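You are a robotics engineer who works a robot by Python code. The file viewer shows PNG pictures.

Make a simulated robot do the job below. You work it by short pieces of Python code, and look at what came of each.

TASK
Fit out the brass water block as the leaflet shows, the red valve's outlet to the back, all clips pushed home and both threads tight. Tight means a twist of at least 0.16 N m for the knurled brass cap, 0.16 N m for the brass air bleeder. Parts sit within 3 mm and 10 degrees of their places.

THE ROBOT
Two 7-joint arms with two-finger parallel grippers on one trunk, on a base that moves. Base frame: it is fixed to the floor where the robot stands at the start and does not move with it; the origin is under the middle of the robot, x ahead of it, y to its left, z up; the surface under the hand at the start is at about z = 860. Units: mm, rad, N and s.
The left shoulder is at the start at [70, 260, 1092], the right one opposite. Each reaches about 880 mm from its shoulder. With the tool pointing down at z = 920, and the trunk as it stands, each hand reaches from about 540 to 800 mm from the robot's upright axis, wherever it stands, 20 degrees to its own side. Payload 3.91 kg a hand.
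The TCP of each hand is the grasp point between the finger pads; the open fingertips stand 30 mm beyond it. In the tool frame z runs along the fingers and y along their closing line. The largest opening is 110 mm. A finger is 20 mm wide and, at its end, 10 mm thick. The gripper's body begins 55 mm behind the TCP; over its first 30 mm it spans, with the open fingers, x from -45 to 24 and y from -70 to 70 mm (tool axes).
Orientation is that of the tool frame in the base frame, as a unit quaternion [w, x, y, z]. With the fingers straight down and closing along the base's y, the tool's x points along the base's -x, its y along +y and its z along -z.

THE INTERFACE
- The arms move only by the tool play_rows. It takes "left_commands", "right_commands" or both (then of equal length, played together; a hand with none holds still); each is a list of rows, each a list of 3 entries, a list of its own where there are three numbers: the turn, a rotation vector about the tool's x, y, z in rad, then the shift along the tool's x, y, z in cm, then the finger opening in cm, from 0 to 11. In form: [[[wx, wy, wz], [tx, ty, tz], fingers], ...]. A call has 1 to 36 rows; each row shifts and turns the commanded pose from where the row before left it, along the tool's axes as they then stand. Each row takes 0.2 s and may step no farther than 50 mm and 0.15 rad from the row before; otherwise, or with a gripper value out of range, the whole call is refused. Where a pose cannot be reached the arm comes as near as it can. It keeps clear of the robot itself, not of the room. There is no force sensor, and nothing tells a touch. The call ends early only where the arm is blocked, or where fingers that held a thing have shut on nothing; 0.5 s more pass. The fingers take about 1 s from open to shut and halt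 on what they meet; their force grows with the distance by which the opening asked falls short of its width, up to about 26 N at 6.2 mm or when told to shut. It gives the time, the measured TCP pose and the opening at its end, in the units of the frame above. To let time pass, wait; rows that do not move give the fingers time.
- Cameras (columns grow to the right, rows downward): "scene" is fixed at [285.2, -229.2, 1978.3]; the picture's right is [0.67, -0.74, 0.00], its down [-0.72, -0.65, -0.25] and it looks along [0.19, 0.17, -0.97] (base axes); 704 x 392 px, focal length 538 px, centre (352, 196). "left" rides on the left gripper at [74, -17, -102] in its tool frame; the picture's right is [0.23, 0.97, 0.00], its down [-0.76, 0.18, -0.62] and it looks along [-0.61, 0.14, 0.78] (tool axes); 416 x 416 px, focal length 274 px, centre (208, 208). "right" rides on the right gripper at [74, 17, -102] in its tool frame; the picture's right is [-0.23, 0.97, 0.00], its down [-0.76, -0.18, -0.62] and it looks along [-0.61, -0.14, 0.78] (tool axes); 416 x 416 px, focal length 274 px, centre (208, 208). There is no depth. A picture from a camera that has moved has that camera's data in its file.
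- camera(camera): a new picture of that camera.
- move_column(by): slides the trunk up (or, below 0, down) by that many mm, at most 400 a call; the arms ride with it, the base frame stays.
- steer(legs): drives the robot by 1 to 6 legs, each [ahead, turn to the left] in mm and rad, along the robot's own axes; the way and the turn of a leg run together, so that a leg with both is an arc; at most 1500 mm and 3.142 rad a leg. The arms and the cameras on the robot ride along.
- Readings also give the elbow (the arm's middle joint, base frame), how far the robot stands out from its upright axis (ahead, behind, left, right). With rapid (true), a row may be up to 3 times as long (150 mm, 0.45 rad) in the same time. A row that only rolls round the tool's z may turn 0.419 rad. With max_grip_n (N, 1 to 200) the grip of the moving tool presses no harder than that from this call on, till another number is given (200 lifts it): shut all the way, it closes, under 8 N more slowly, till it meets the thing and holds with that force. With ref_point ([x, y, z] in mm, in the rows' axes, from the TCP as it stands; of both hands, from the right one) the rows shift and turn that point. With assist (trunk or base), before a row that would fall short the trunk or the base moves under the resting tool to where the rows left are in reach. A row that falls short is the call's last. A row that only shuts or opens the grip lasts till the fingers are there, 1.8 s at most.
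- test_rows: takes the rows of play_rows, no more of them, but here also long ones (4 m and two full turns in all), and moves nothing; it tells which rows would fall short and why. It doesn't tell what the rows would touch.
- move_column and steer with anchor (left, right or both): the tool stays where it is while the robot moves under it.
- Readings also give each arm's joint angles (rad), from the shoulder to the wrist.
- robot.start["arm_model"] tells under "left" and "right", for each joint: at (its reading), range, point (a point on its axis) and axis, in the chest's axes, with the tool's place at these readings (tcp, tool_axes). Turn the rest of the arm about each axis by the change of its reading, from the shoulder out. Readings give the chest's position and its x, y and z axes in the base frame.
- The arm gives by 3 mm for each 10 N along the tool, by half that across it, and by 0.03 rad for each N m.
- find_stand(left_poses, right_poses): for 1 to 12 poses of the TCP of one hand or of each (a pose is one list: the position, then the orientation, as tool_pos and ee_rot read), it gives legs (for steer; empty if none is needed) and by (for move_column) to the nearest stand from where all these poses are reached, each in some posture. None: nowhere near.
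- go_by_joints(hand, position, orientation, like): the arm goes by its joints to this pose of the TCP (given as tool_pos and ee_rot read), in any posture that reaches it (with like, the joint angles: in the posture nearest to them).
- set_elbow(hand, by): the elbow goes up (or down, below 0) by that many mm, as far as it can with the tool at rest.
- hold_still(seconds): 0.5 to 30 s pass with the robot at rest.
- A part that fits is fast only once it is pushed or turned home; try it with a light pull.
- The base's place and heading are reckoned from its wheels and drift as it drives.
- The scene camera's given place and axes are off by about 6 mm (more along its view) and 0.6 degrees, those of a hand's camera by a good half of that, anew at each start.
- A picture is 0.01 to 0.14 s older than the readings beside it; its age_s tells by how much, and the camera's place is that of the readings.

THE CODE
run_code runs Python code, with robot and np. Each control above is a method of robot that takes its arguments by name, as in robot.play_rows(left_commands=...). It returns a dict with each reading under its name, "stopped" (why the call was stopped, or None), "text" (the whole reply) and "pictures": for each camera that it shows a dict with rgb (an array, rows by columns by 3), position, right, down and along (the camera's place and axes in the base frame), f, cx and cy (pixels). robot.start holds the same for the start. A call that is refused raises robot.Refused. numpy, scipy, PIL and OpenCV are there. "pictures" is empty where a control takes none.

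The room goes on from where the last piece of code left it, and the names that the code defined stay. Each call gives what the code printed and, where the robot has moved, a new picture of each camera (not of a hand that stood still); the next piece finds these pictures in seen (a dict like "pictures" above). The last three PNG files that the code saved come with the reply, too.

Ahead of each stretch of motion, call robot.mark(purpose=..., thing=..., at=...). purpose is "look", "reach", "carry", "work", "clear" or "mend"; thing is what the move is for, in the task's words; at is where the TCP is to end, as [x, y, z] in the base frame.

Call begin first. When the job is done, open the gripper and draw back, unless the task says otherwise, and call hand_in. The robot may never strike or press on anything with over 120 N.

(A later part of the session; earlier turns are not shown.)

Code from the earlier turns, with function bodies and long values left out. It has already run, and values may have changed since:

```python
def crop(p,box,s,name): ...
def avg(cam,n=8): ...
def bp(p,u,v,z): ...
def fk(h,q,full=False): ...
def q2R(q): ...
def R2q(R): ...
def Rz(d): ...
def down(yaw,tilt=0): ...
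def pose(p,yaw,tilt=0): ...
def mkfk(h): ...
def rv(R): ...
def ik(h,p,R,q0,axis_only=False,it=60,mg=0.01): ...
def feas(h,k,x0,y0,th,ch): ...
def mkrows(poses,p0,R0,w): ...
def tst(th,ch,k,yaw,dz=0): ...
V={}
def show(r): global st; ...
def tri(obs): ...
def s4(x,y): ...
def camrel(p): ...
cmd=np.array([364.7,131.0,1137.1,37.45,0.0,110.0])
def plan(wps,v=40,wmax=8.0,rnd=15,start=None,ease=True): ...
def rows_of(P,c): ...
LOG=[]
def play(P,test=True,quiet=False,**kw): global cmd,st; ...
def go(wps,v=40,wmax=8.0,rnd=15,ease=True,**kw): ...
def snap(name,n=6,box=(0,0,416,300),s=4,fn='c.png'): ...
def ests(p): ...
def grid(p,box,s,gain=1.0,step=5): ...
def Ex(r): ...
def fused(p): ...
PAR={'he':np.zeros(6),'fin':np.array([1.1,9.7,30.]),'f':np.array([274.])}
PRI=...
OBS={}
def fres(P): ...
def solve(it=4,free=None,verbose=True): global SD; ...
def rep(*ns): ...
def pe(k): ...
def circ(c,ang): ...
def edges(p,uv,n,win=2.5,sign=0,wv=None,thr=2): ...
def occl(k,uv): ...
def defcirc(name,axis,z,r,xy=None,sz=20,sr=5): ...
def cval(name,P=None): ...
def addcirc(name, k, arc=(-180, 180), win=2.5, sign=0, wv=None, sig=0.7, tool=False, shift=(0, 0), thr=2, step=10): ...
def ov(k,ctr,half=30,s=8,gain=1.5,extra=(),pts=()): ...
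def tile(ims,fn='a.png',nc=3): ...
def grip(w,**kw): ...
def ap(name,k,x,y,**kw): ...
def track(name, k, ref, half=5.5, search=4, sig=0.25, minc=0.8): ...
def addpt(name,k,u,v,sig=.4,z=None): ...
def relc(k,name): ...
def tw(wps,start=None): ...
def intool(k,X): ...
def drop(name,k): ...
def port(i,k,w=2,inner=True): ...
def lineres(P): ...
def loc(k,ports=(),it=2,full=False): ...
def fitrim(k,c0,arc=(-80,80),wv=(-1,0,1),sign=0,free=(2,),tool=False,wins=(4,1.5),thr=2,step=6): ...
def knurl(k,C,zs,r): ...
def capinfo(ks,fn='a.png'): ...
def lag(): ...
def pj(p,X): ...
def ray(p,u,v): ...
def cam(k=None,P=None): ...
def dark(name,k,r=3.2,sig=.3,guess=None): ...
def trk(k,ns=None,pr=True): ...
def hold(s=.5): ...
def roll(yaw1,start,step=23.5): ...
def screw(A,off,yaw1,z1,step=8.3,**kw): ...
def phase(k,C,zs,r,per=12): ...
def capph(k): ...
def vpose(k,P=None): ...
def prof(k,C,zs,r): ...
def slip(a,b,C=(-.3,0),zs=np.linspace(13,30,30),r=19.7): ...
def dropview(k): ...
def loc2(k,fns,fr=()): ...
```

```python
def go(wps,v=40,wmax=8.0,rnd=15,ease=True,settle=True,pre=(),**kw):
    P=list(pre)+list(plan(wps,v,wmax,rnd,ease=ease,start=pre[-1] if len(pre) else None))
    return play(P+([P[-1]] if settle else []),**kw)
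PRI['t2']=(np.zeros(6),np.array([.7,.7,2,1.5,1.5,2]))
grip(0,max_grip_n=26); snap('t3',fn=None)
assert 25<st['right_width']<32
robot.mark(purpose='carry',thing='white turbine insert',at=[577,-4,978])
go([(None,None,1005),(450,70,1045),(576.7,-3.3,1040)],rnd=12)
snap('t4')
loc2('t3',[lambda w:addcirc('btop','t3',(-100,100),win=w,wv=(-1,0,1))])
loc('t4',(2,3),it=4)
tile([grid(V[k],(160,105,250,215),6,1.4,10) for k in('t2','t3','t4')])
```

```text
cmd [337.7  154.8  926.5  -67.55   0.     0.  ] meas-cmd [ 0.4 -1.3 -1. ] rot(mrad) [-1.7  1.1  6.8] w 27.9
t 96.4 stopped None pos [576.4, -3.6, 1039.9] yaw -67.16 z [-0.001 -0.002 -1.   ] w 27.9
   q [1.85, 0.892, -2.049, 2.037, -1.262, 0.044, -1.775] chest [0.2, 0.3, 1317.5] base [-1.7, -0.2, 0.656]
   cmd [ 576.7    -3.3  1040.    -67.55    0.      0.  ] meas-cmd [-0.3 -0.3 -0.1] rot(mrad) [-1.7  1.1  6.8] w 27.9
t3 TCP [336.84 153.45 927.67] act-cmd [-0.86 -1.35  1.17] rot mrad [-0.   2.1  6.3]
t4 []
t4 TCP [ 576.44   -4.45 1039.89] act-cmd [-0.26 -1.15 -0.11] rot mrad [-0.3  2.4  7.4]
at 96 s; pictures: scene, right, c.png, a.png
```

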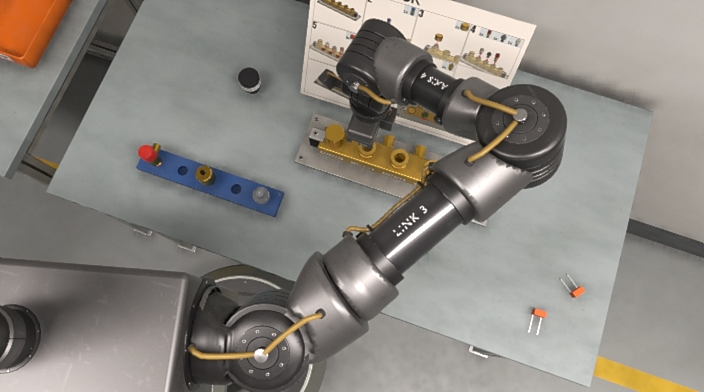

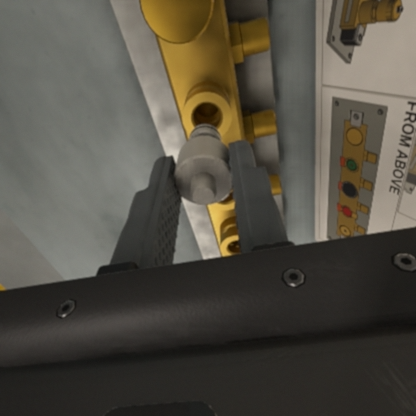

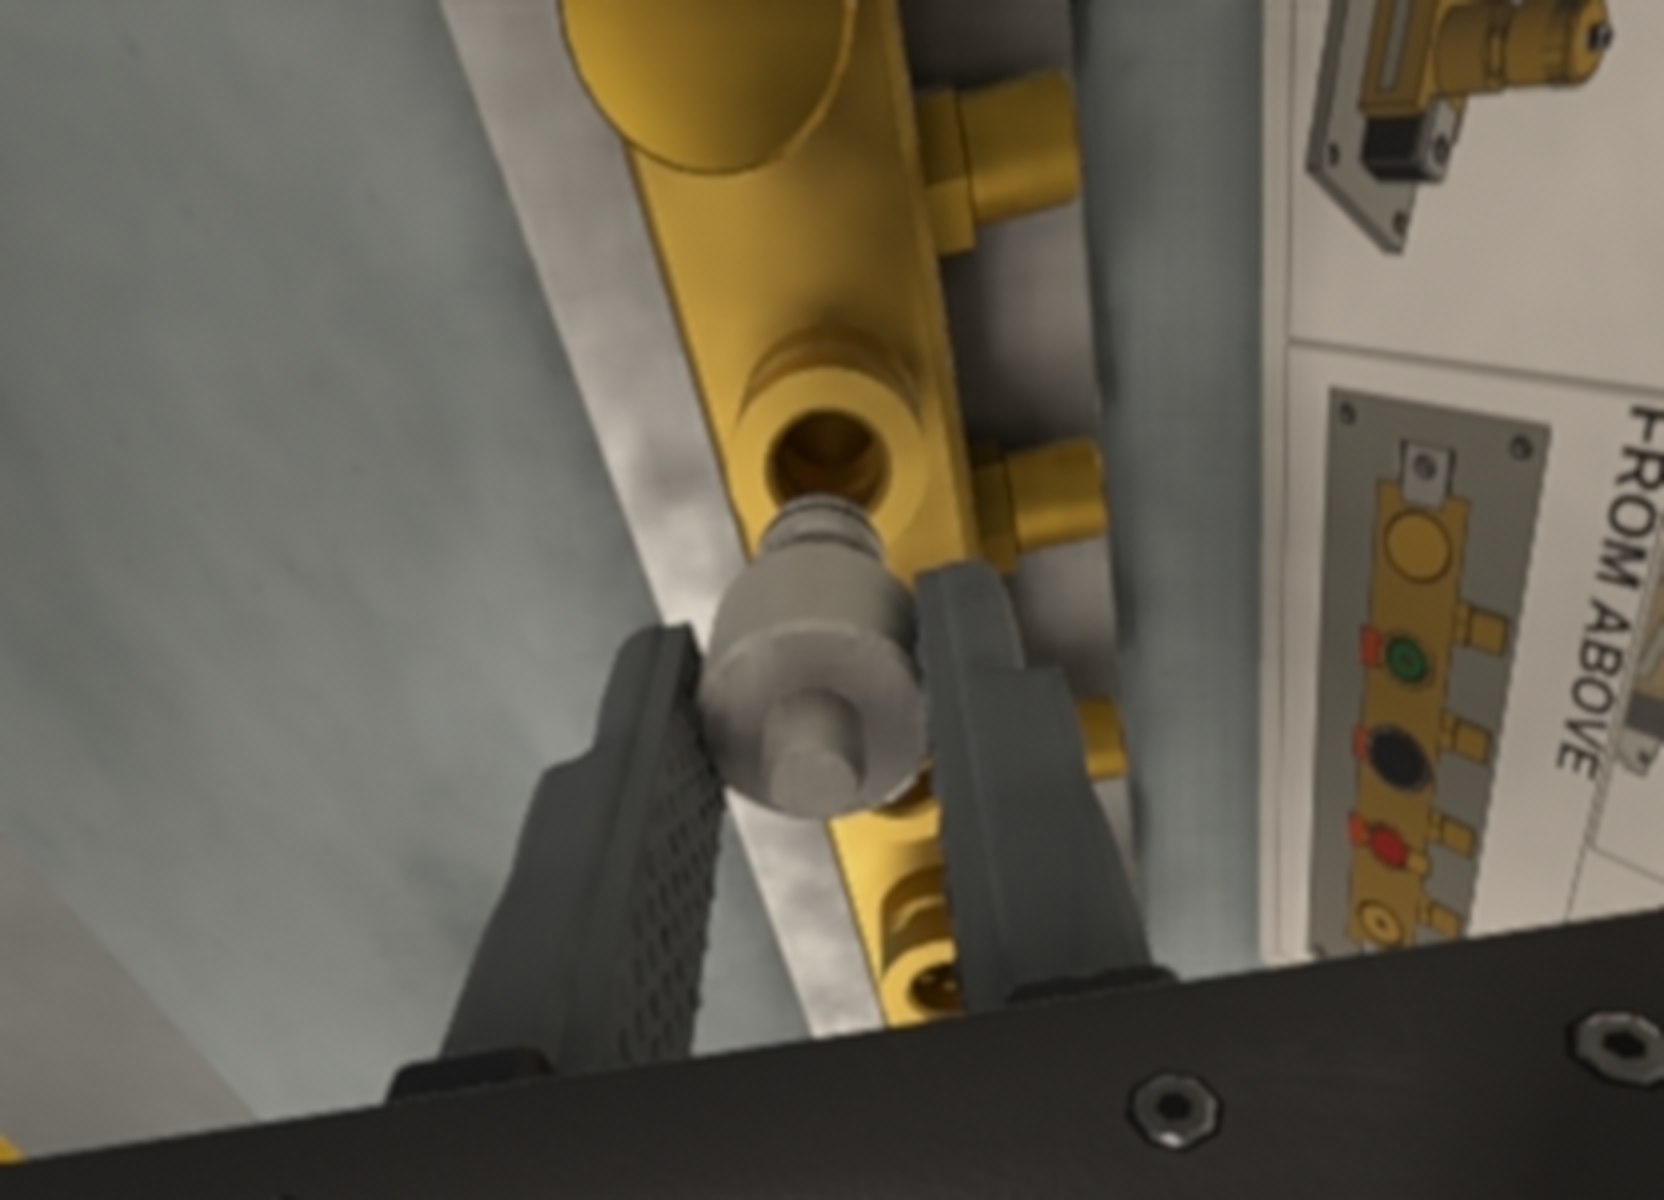

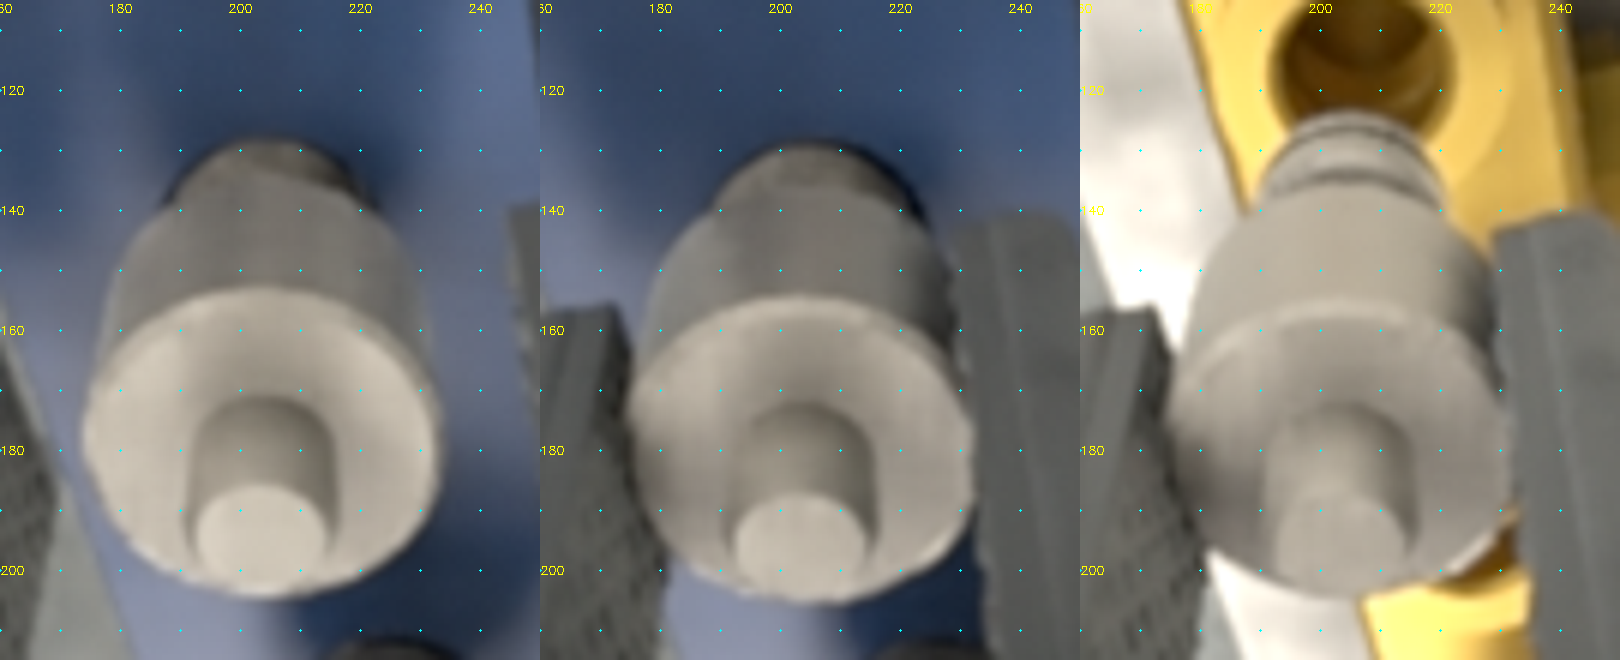

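```python
Ct,n,e=fitrim('t3',[.5,0,12.8,14.55],arc=(-180,180),wv=None,sign=-1,free=(0,1),tool=True); print('top',Ct,n,e)
Cs,n,e=fitrim('t4',[Ct[0],0,62,9.5],arc=(105,255),wv=(1,0,-1),free=(1,2),tool=True); print('spigot',Cs,n,e)
def tip(k,C,i):
    t,R=vpose(k); return (t+R@C[:3]-cval(f'pout@{i}')[:3]).round(2)
d=tip('t4',Cs,2); print(d)
go([(cmd[0]-d[0],cmd[1]-d[1],cmd[2]-d[2]+6)],v=15)
snap('t5'); loc('t5',(2,),it=4); print(tip('t5',Cs,2))
tile([ov('t4',(205,125),40,8,1.3),ov('t5',(205,135),40,8,1.3)])
```

```text
top [ 0.72  0.06 12.8  14.55] 36 0.14
spigot [ 0.72 -0.03 62.6   9.5 ] 26 0.31
[-0.93  0.26 35.07]
t 97.5 stopped None pos [578.4, -3.8, 1009.5] yaw -67.16 z [-0.006 -0.001 -1.   ] w 27.9
   q [1.791, 0.876, -2.086, 2.002, -1.201, -0.01, -1.798] chest [1.0, 0.5, 1320.1] base [-1.6, -0.2, 0.656]
   cmd [ 577.63   -3.56 1010.93  -67.55    0.      0.  ] meas-cmd [ 0.77 -0.24 -1.43] rot(mrad) [-1.1  5.5  6.8] w 27.9
t5 []
t5 TCP [ 577.73   -3.93 1010.34] act-cmd [ 0.1  -0.37 -0.59] rot mrad [-1.   3.3  7.3]
[0.3  0.74 5.52]
at 98 s; pictures: scene, right, c.png, a.png
```

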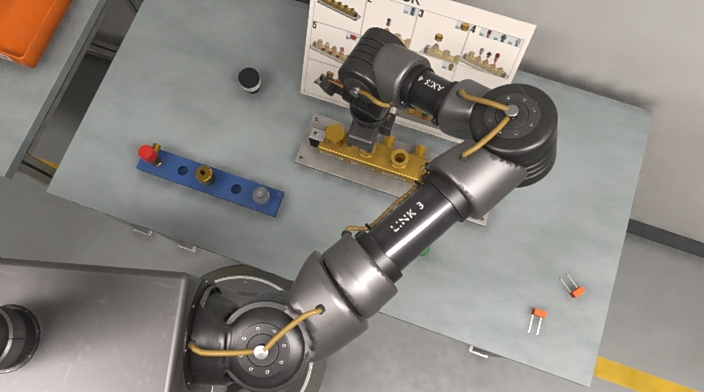

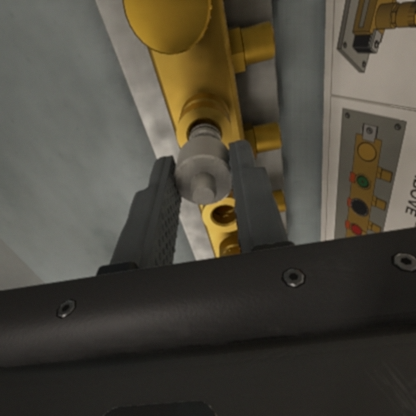

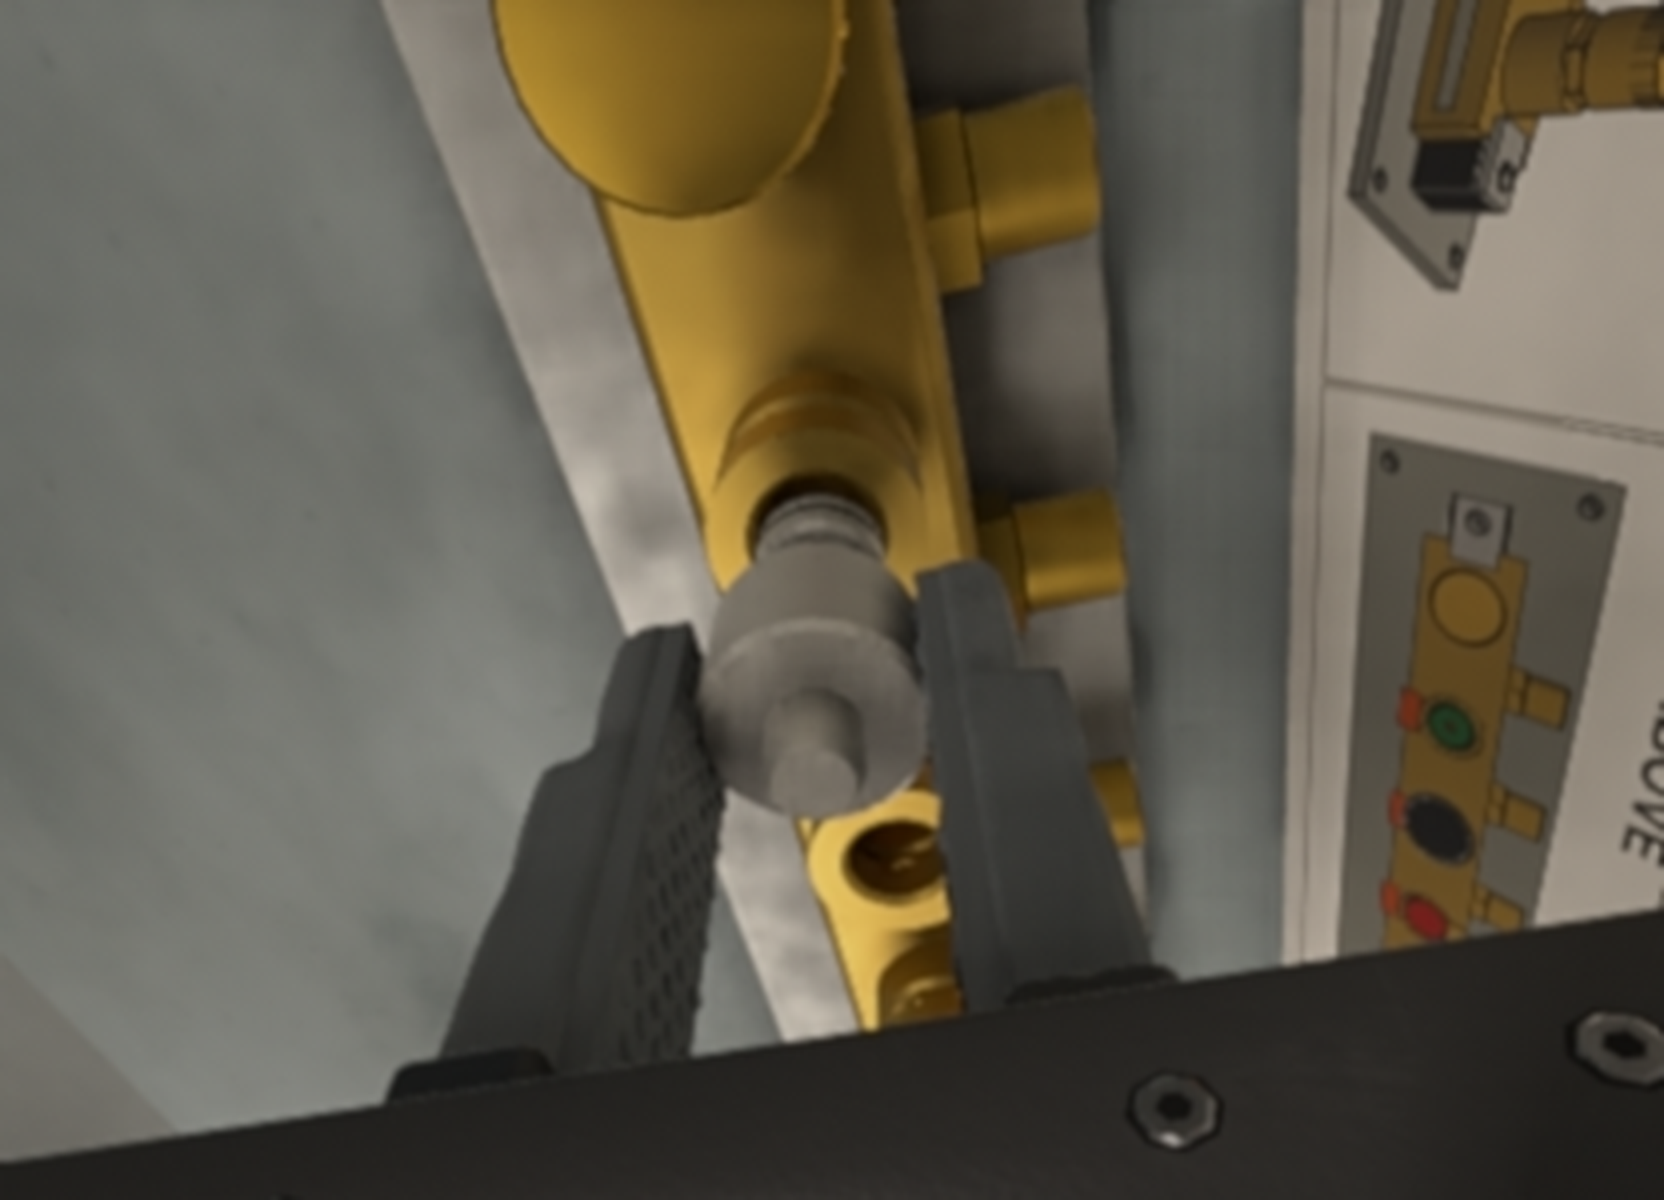

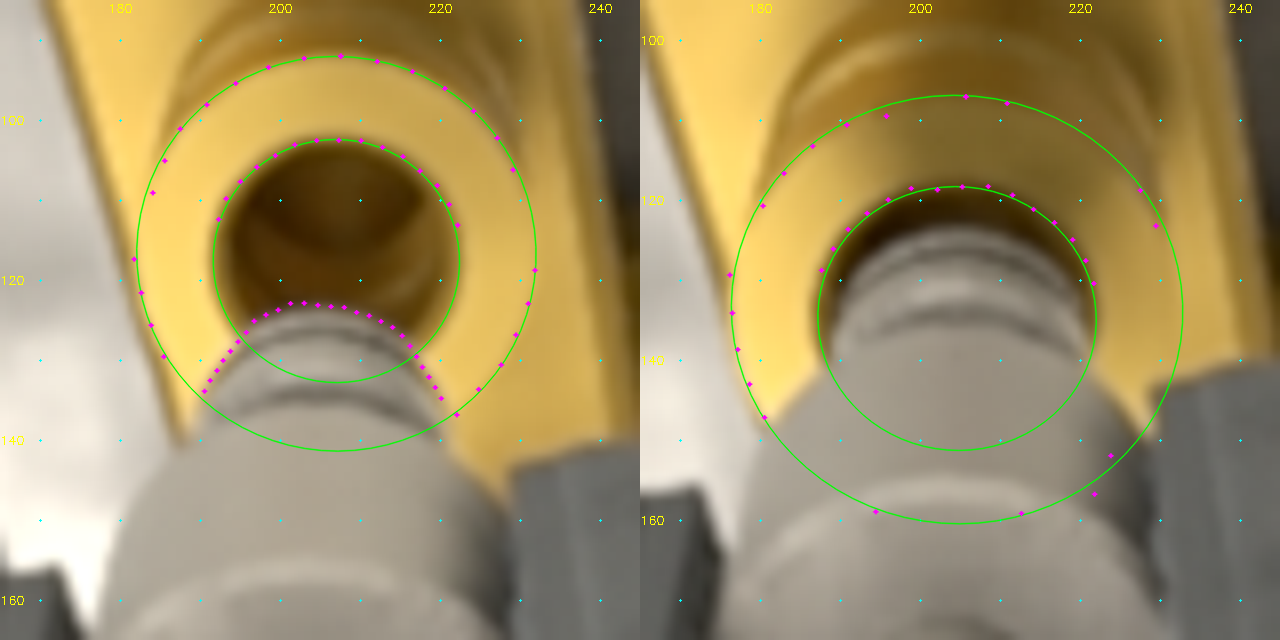

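```python
go([(577.3,-4.2,1006),(577.3,-4.2,977)],v=6,rnd=1)
snap('t6'); pe('t6'); print(vpose('t6')[0]-cmd[:3])
tile([grid(V[k],(160,100,250,215),6,1.4,10) for k in('t5','t6')])
```

```text
t 99.5 stopped None pos [577.0, -5.0, 979.7] yaw -67.16 z [-0.002 -0.003 -1.   ] w 27.9
   q [1.716, 0.867, -2.094, 1.965, -1.155, -0.065, -1.826] chest [-0.9, -0.7, 1319.8] base [-1.6, -0.2, 0.656]
   cmd [577.3   -4.2  977.   -67.55   0.     0.  ] meas-cmd [-0.3 -0.8  2.7] rot(mrad) [-3.3  2.2  6.8] w 27.9
    [-0.3 -0.8  2.7] [-3.325  2.224  6.848]
    [-0.124  0.609  2.973] [-2.257 -0.256  7.824]
    [-0.439 -0.497  2.47 ] [-1.39   1.458  7.222]
[-0.303 -0.256  2.69 ]
at 99 s; pictures: scene, right, c.png, a.png
```

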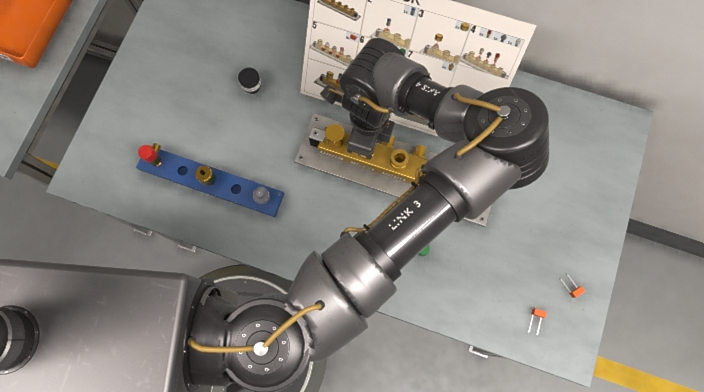

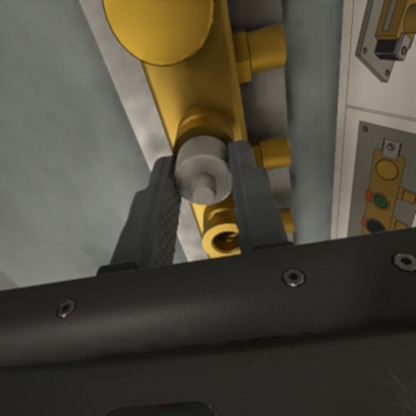

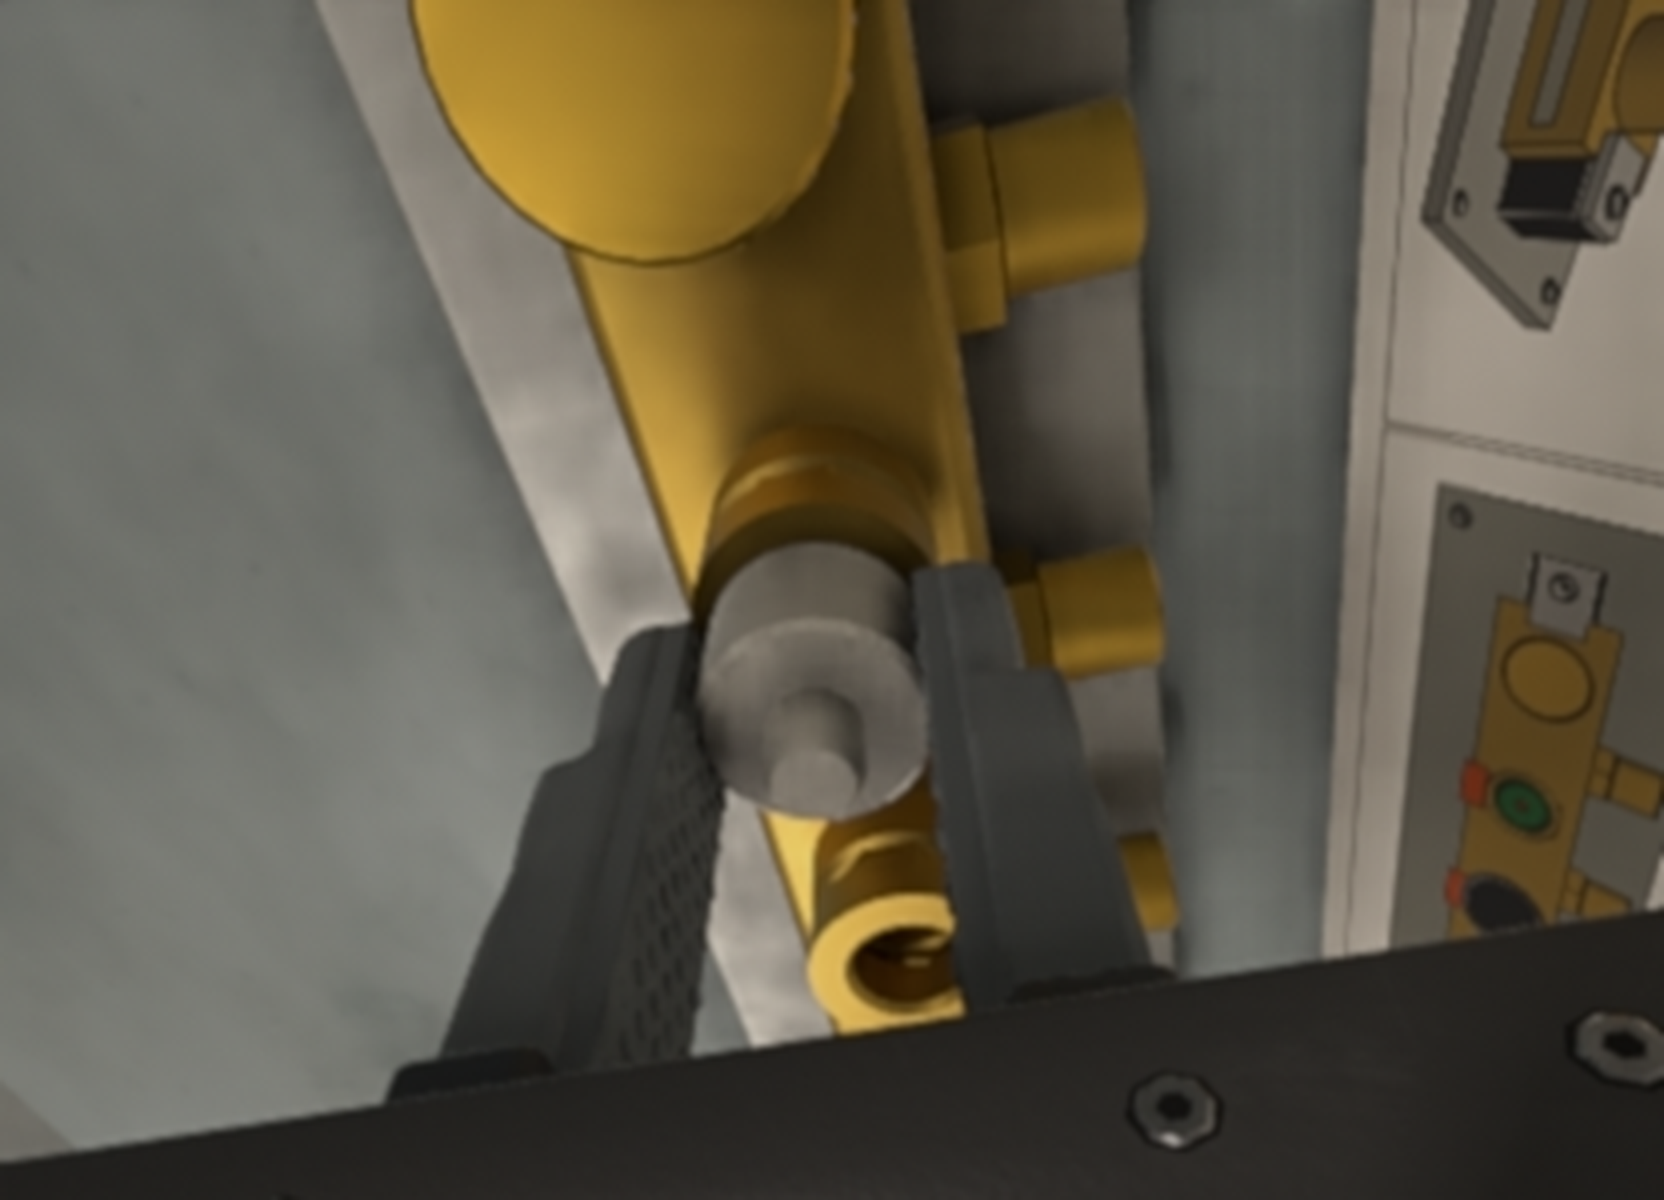

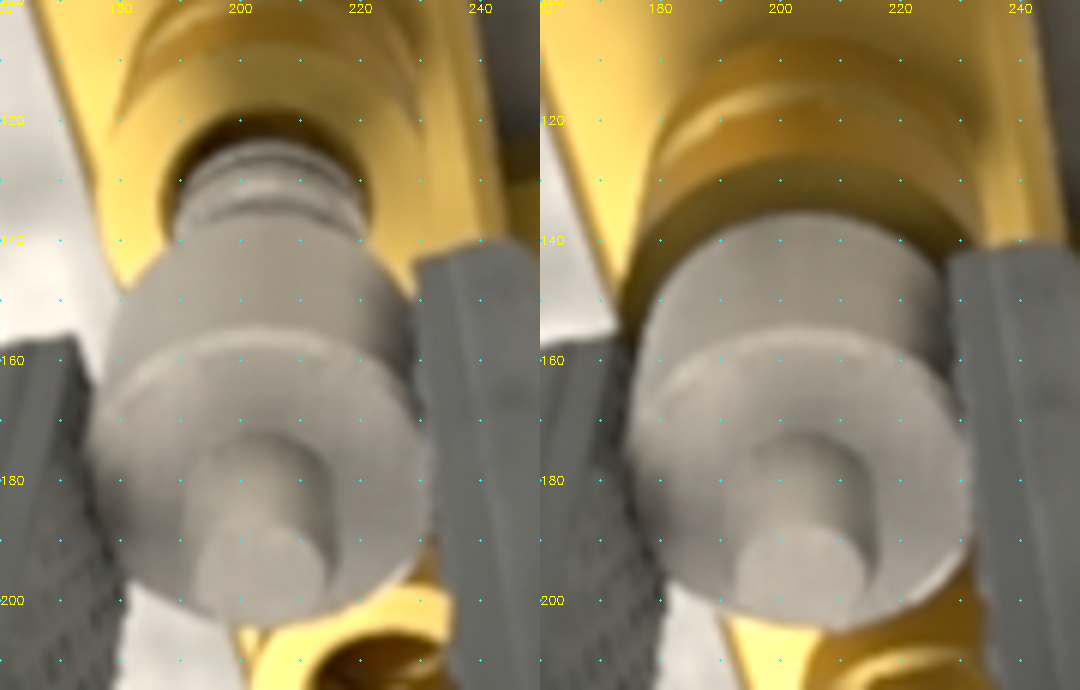

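```python
robot.mark(purpose='work',thing='white turbine insert',at=[577,-4,976])
def seat(k,i,r,z0,others=()):
    fns=[lambda w:addcirc(f'pout@{i}',k,(115,245),win=min(w,2.5),wv=(1,0,0),thr=2)]+[(lambda j:lambda w:port(j,k,min(w,2.5)))(j) for j in others]
    loc2(k,fns)
    C,n,e=fitrim(k,[*PAR[f'P{i}'],z0,r],arc=(115,245),wv=(0,0,-1),free=(2,)); print('  body bottom above rim',round(C[2]-PAR['pout'][0],2),n,e,'in tool',intool(k,C).round(2))
seat('t6',2,14.55,944,(3,))
go([(None,None,972.5)],v=3)
snap('t7',fn=None); pe('t7'); seat('t7',2,14.55,943,(3,))
tile([ov(k,(205,155),55,6,1.4) for k in('t6','t7')])
```

```text
t6 TCP [577.02  -4.26 980.71] act-cmd [-0.28 -0.06  3.71] rot mrad [-2.8  0.9  6.9]
  body bottom above rim 4.27 20 0.15 in tool [ 0.28  0.04 34.22]
t 100.3 stopped None pos [577.9, -4.9, 975.6] yaw -67.16 z [-0.004 -0.002 -1.   ] w 27.9
   q [1.707, 0.862, -2.096, 1.953, -1.15, -0.066, -1.833] chest [-0.9, -1.5, 1320.0] base [-1.7, -0.2, 0.656]
   cmd [577.3   -4.2  972.5  -67.55   0.     0.  ] meas-cmd [ 0.6 -0.7  3.1] rot(mrad) [-2.2  3.9  6.8] w 27.9
    [ 0.6 -0.7  3.1] [-2.213  3.887  6.848]
    [0.626 0.295 2.877] [-1.428  2.362  8.063]
    [ 0.482 -0.041  3.03 ] [-4.33   3.369  7.724]
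t7 TCP [577.21  -4.24 976.8 ] act-cmd [-0.09 -0.04  4.3 ] rot mrad [-3.3  3.   6.9]
  body bottom above rim 0.54 20 0.0 in tool [ 0.32 -0.07 34.04]
at 100 s; pictures: scene, right, a.png
```

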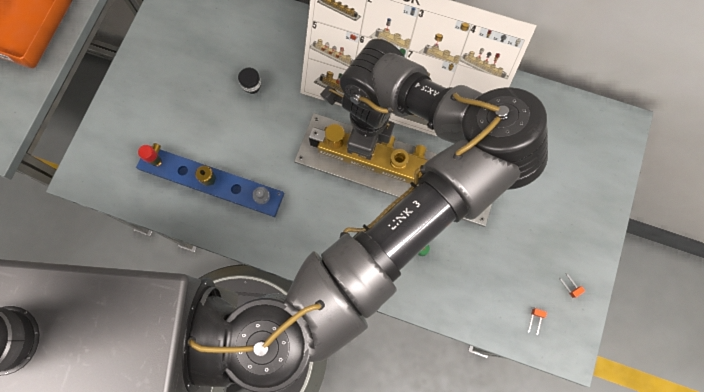

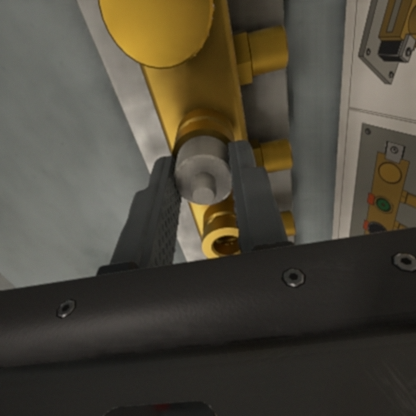

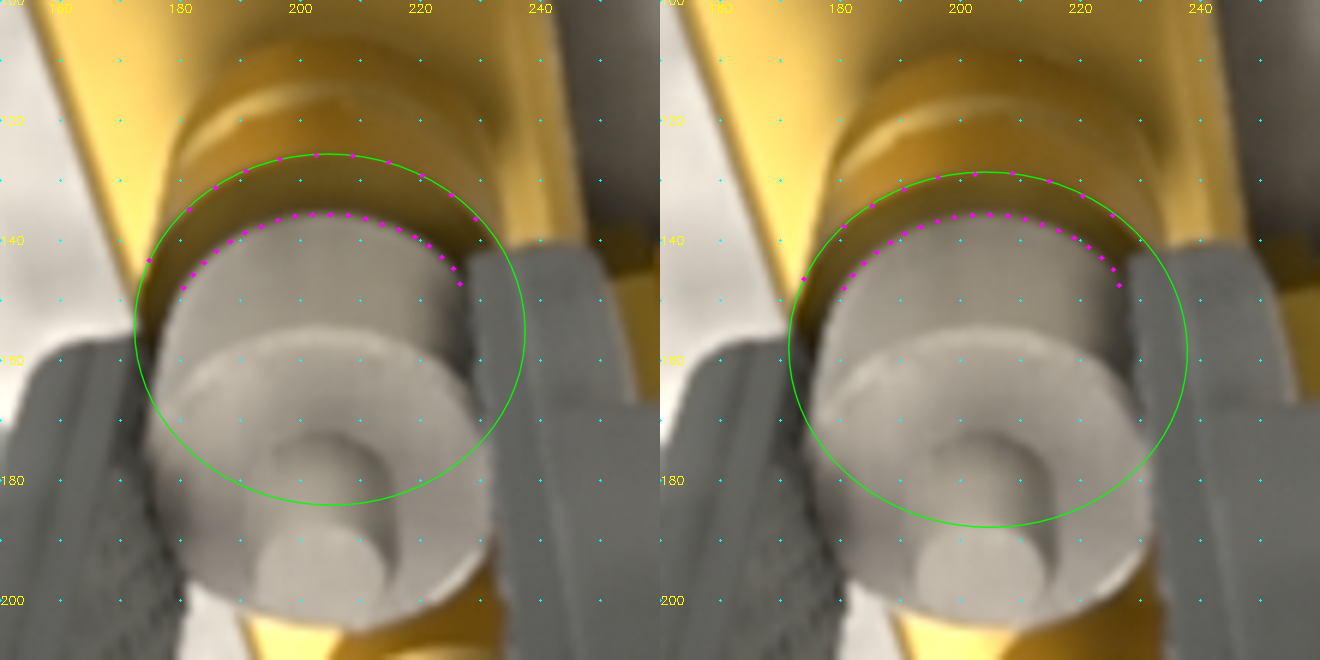

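```python
go([(None,None,968.5)],v=3)
snap('t8',fn=None); pe('t8'); seat('t8',2,14.55,943,(3,))
tile([ov(k,(205,155),55,6,1.4) for k in('t7','t8')])
```

```text
t 101.2 stopped None pos [577.8, -5.0, 975.3] yaw -67.16 z [ 0.002 -0.001 -1.   ] w 27.9
   q [1.703, 0.862, -2.094, 1.95, -1.148, -0.07, -1.834] chest [-1.9, -0.7, 1320.3] base [-1.7, -0.2, 0.656]
   cmd [577.3   -4.2  968.5  -67.55   0.     0.  ] meas-cmd [ 0.5 -0.8  6.8] rot(mrad) [-1.1 -1.7  6.8] w 27.9
    [ 0.5 -0.8  6.8] [-1.112 -1.663  6.848]
    [1.054 0.748 6.567] [-1.862 -2.115  7.683]
    [1.218 0.506 5.925] [-2.328  1.178  6.041]
t8 TCP [577.1   -4.3  976.31] act-cmd [-0.2  -0.1   7.81] rot mrad [-2.4 -1.   6.2]
  body bottom above rim 0.15 20 0.0 in tool [ 0.36 -0.08 33.94]
at 101 s; pictures: scene, a.png
```

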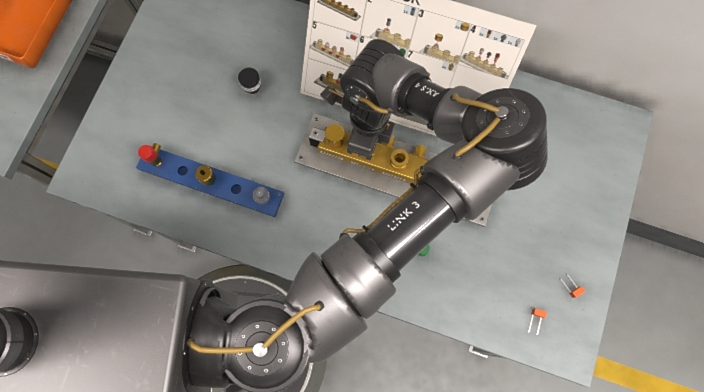

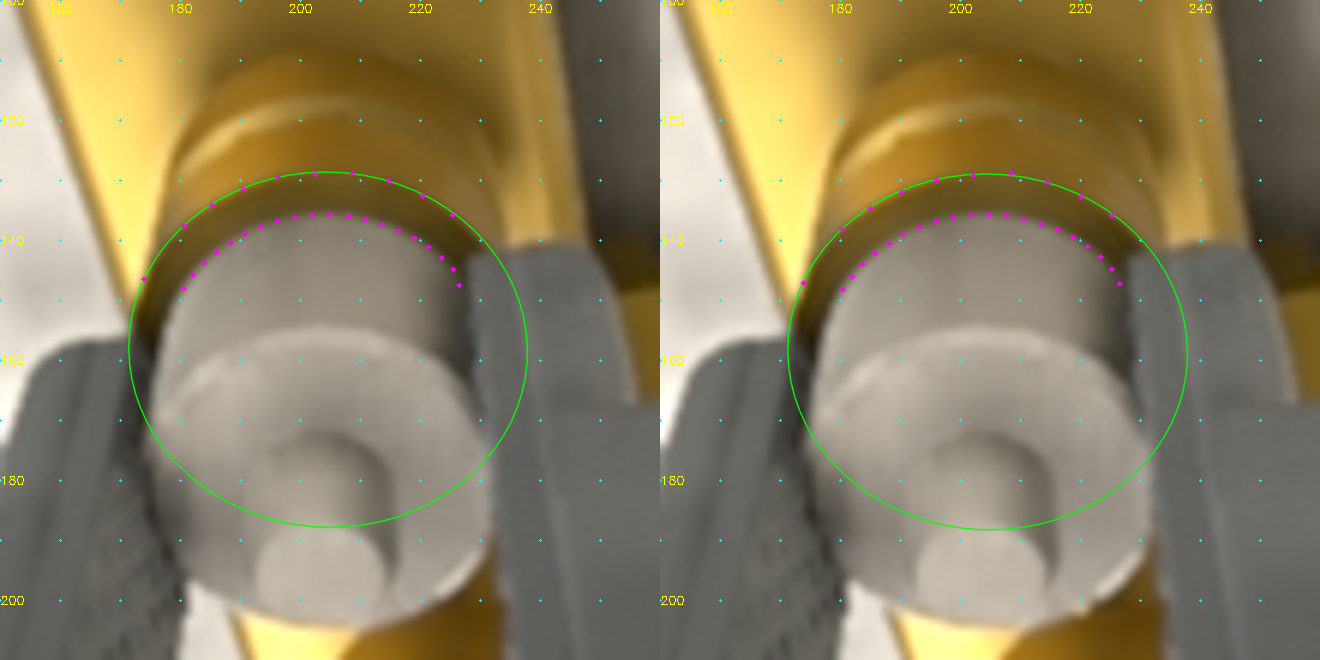

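```python
robot.mark(purpose='clear',thing='white turbine insert',at=[577,-4,1025])
c=cmd.copy(); c[2]=975.5; c2=c.copy(); c2[5]=46
play([c,c2],quiet=True)
robot.mark(purpose='reach',thing='grey diverter insert',at=[362,97,926])
go([(None,None,1030,-67.7,0,50),(470,30,1030),(361.6,98.0,975),(361.6,98.0,926.7,-67.7,0,48)],rnd=10)
snap('t9')
addpt('greytip','t9',*pj(cam('t9'),PAR['greytip']),sig=50)
tile([ov('t9',(205,170),50,8,1.8,extra=[circ(cval(n),np.arange(0,361,5)) for n in('gtop','gboss','gbot')])])
print(intool('t9',cval('gtop')))
```

```text
cmd [577.3   -4.2  975.5  -67.55   0.    46.  ] meas-cmd [ 2.5 -0.1 -2.8] rot(mrad) [-4.4  0.6  6.8] w 45.5
t 104.8 stopped None pos [358.7, 95.9, 925.6] yaw -67.16 z [ 0.001 -0.006 -1.   ] w 49.7
   q [1.501, 0.279, -2.061, 2.227, -1.197, -0.356, -0.988] chest [0.6, 0.2, 1319.4] base [-1.7, -0.2, 0.656]
   cmd [361.6  98.  926.7 -67.7   0.   48. ] meas-cmd [-2.9 -2.1 -1.1] rot(mrad) [-5.6 -1.1  9.5] w 49.7
[ 0.28   2.608 17.399]
at 105 s; pictures: scene, right, c.png, a.png
```

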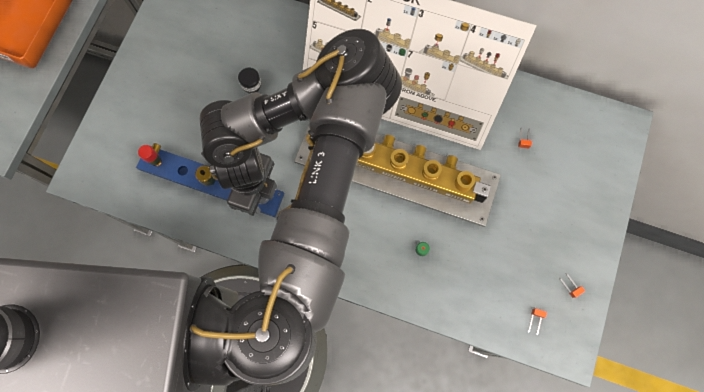

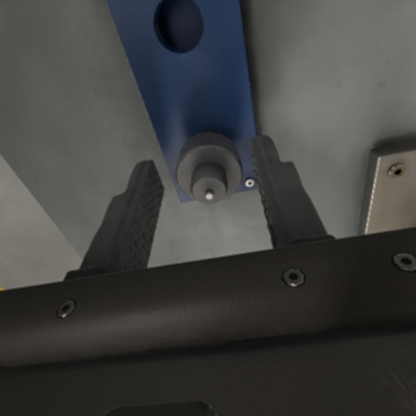

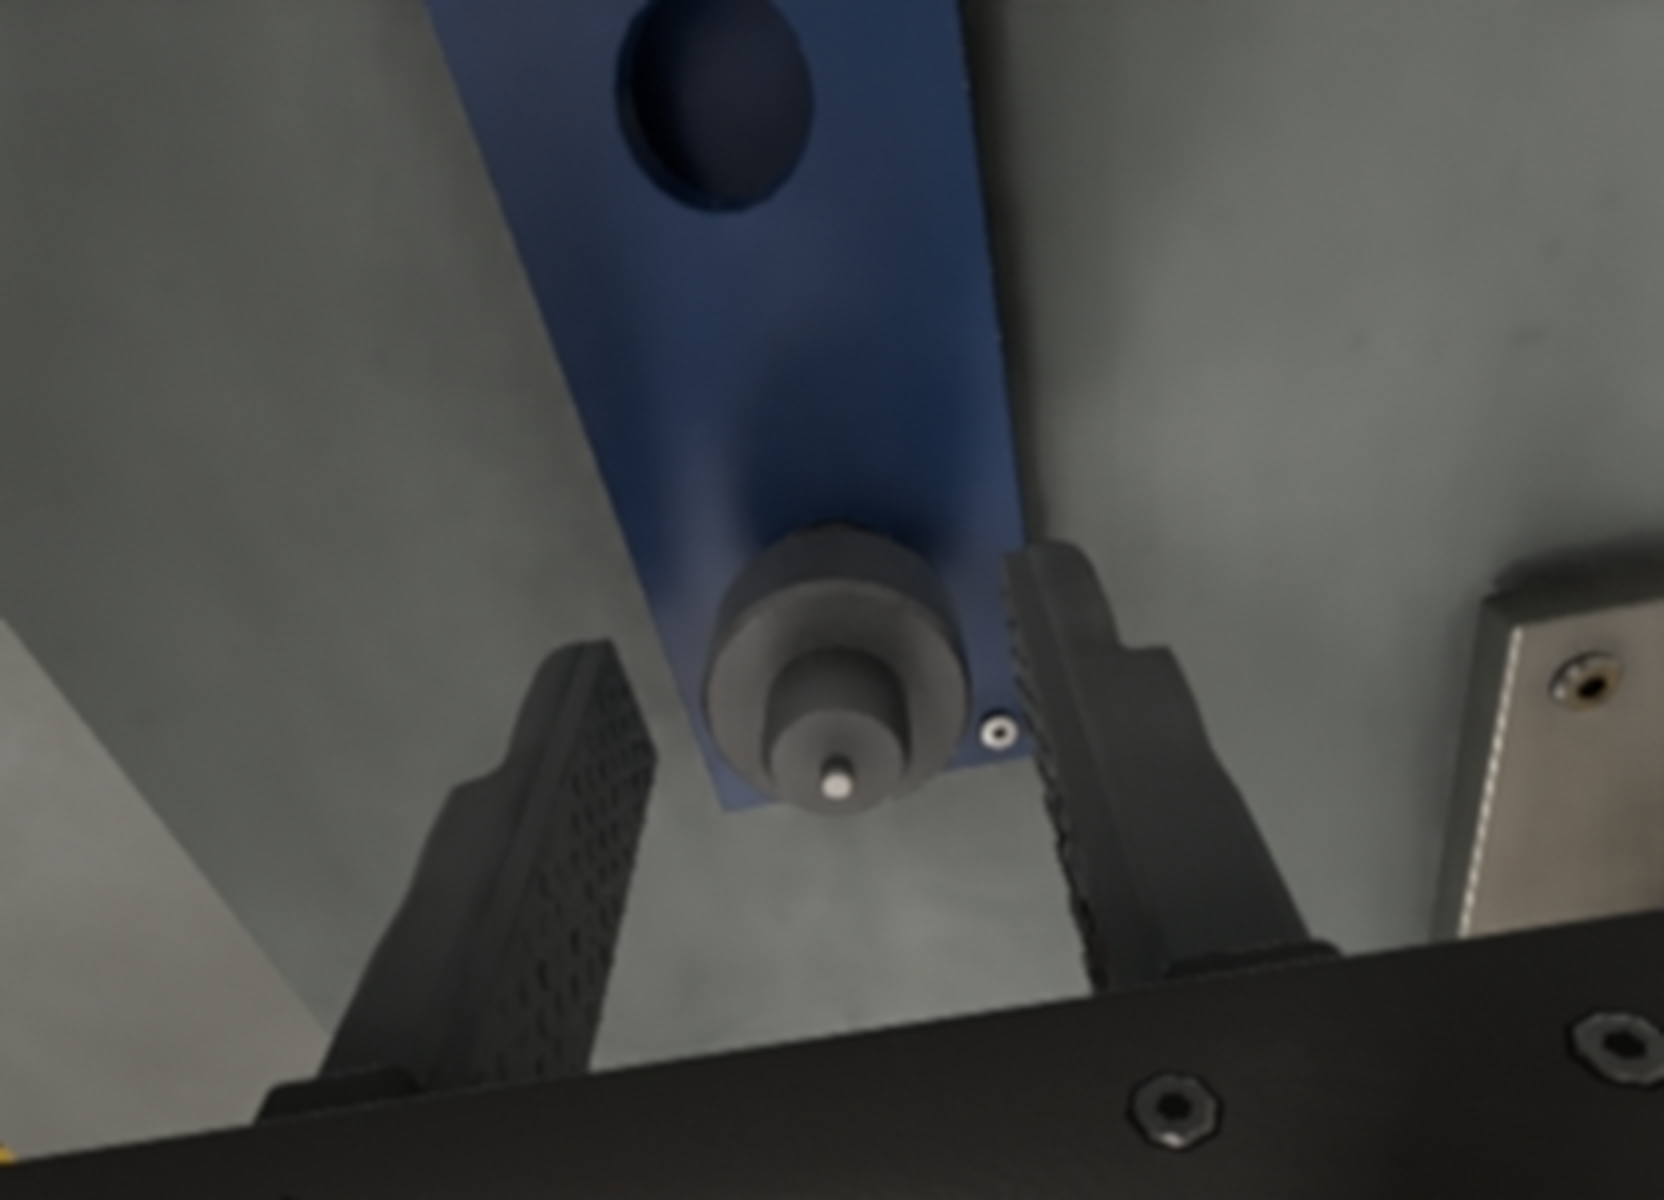

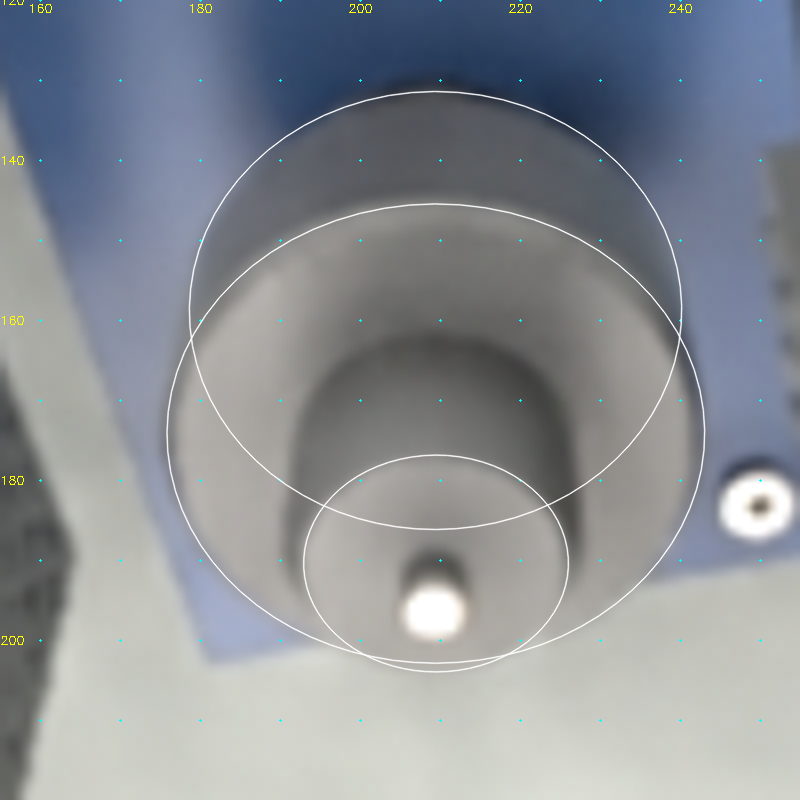

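```python
Rfix=None
def rebase(k):
    global cmd,Rfix
    t,R=vpose(k); cmd[:3]=t; Rfix=R
def play(P,test=True,quiet=False,**kw):
    global cmd,st,Rfix
    nch=int(np.ceil(len(P)/36))
    for Q in np.array_split(np.array(P),nch):
        rows=mkrows([(x[:3],down(x[3],x[4])) for x in Q],cmd[:3].copy(),down(cmd[3],cmd[4]) if Rfix is None else Rfix,[x[5] for x in Q])
        if test:
            t=robot.test_rows(right_commands=rows)['text']
            if 'every row is in reach' not in t: raise RuntimeError('NOT PLAYED '+t)
        r=robot.play_rows(right_commands=rows,**kw); Rfix=None; cmd=Q[-1].copy(); st=r; LOG.append((cmd.copy(),{k:v for k,v in r.items() if k!='pictures'}))
        if r['stopped']: show(r); print(r['text']); raise RuntimeError('stopped')
    if not quiet: print('t',r['time'],'q',r['right_joint angles'],'chest',r['chest position'])
    print('   cmd',cmd,'meas-cmd',np.array(r['right_tool_pos'])-cmd[:3],'rot(mrad)',1000*rv(q2R(r['right_ee_rot'])@down(cmd[3],cmd[4]).T).round(4),'w',r['right_width'])
    return r
addpt('greytip','t9',209.2,196.4); addpt('trayscrew','t9',249.8,183.2); ap('sfl','t9',1592,686,sig=.5); solve(3,free=['t9'])
print(intool('t9',cval('gtop')))
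rebase('t9')
c=np.array([361.55,97.25,925.5,-67.4,0,48]); c2=c.copy(); c2[5]=0
play([c,c2]); snap('t10',fn=None)
assert 29<st['right_width']<35
robot.mark(purpose='carry',thing='grey diverter insert',at=[604,-69,976])
go([(None,None,1000),(470,10,1040),(550,-75,1040),(603.7,-68.7,1035)],rnd=12)
snap('t11'); loc('t11',(3,),it=4)
tile([ov(k,(205,160),55,6,1.5) for k in('t10','t11')])
```

```text
worst [(('trayscrew', 't9'), 0.49), (('sfl', 't9'), 0.48), (('greytip', 't9'), 0.33)]
[ 0.098  2.646 16.889]
t 105.7 q [1.503, 0.293, -2.054, 2.222, -1.189, -0.351, -0.998] chest [1.0, -0.3, 1319.4]
   cmd [361.55  97.25 925.5  -67.4    0.     0.  ] meas-cmd [1.15 0.85 1.5 ] rot(mrad) [ 4.4  6.7 -7.4] w 32.8
t 108.7 q [1.871, 1.068, -2.079, 1.995, -1.288, 0.037, -1.979] chest [-0.3, 0.0, 1319.4]
   cmd [ 603.7  -68.7 1035.   -67.4    0.     0. ] meas-cmd [ 4.2 -2.5  0.1] rot(mrad) [ 4.4  6.7 -7.4] w 32.8
t11 []
t11 TCP [ 606.8   -70.02 1035.62] act-cmd [ 3.1  -1.32  0.62] rot mrad [ 4.3  5.1 -7.4]
at 109 s; pictures: scene, right, c.png, a.png
```

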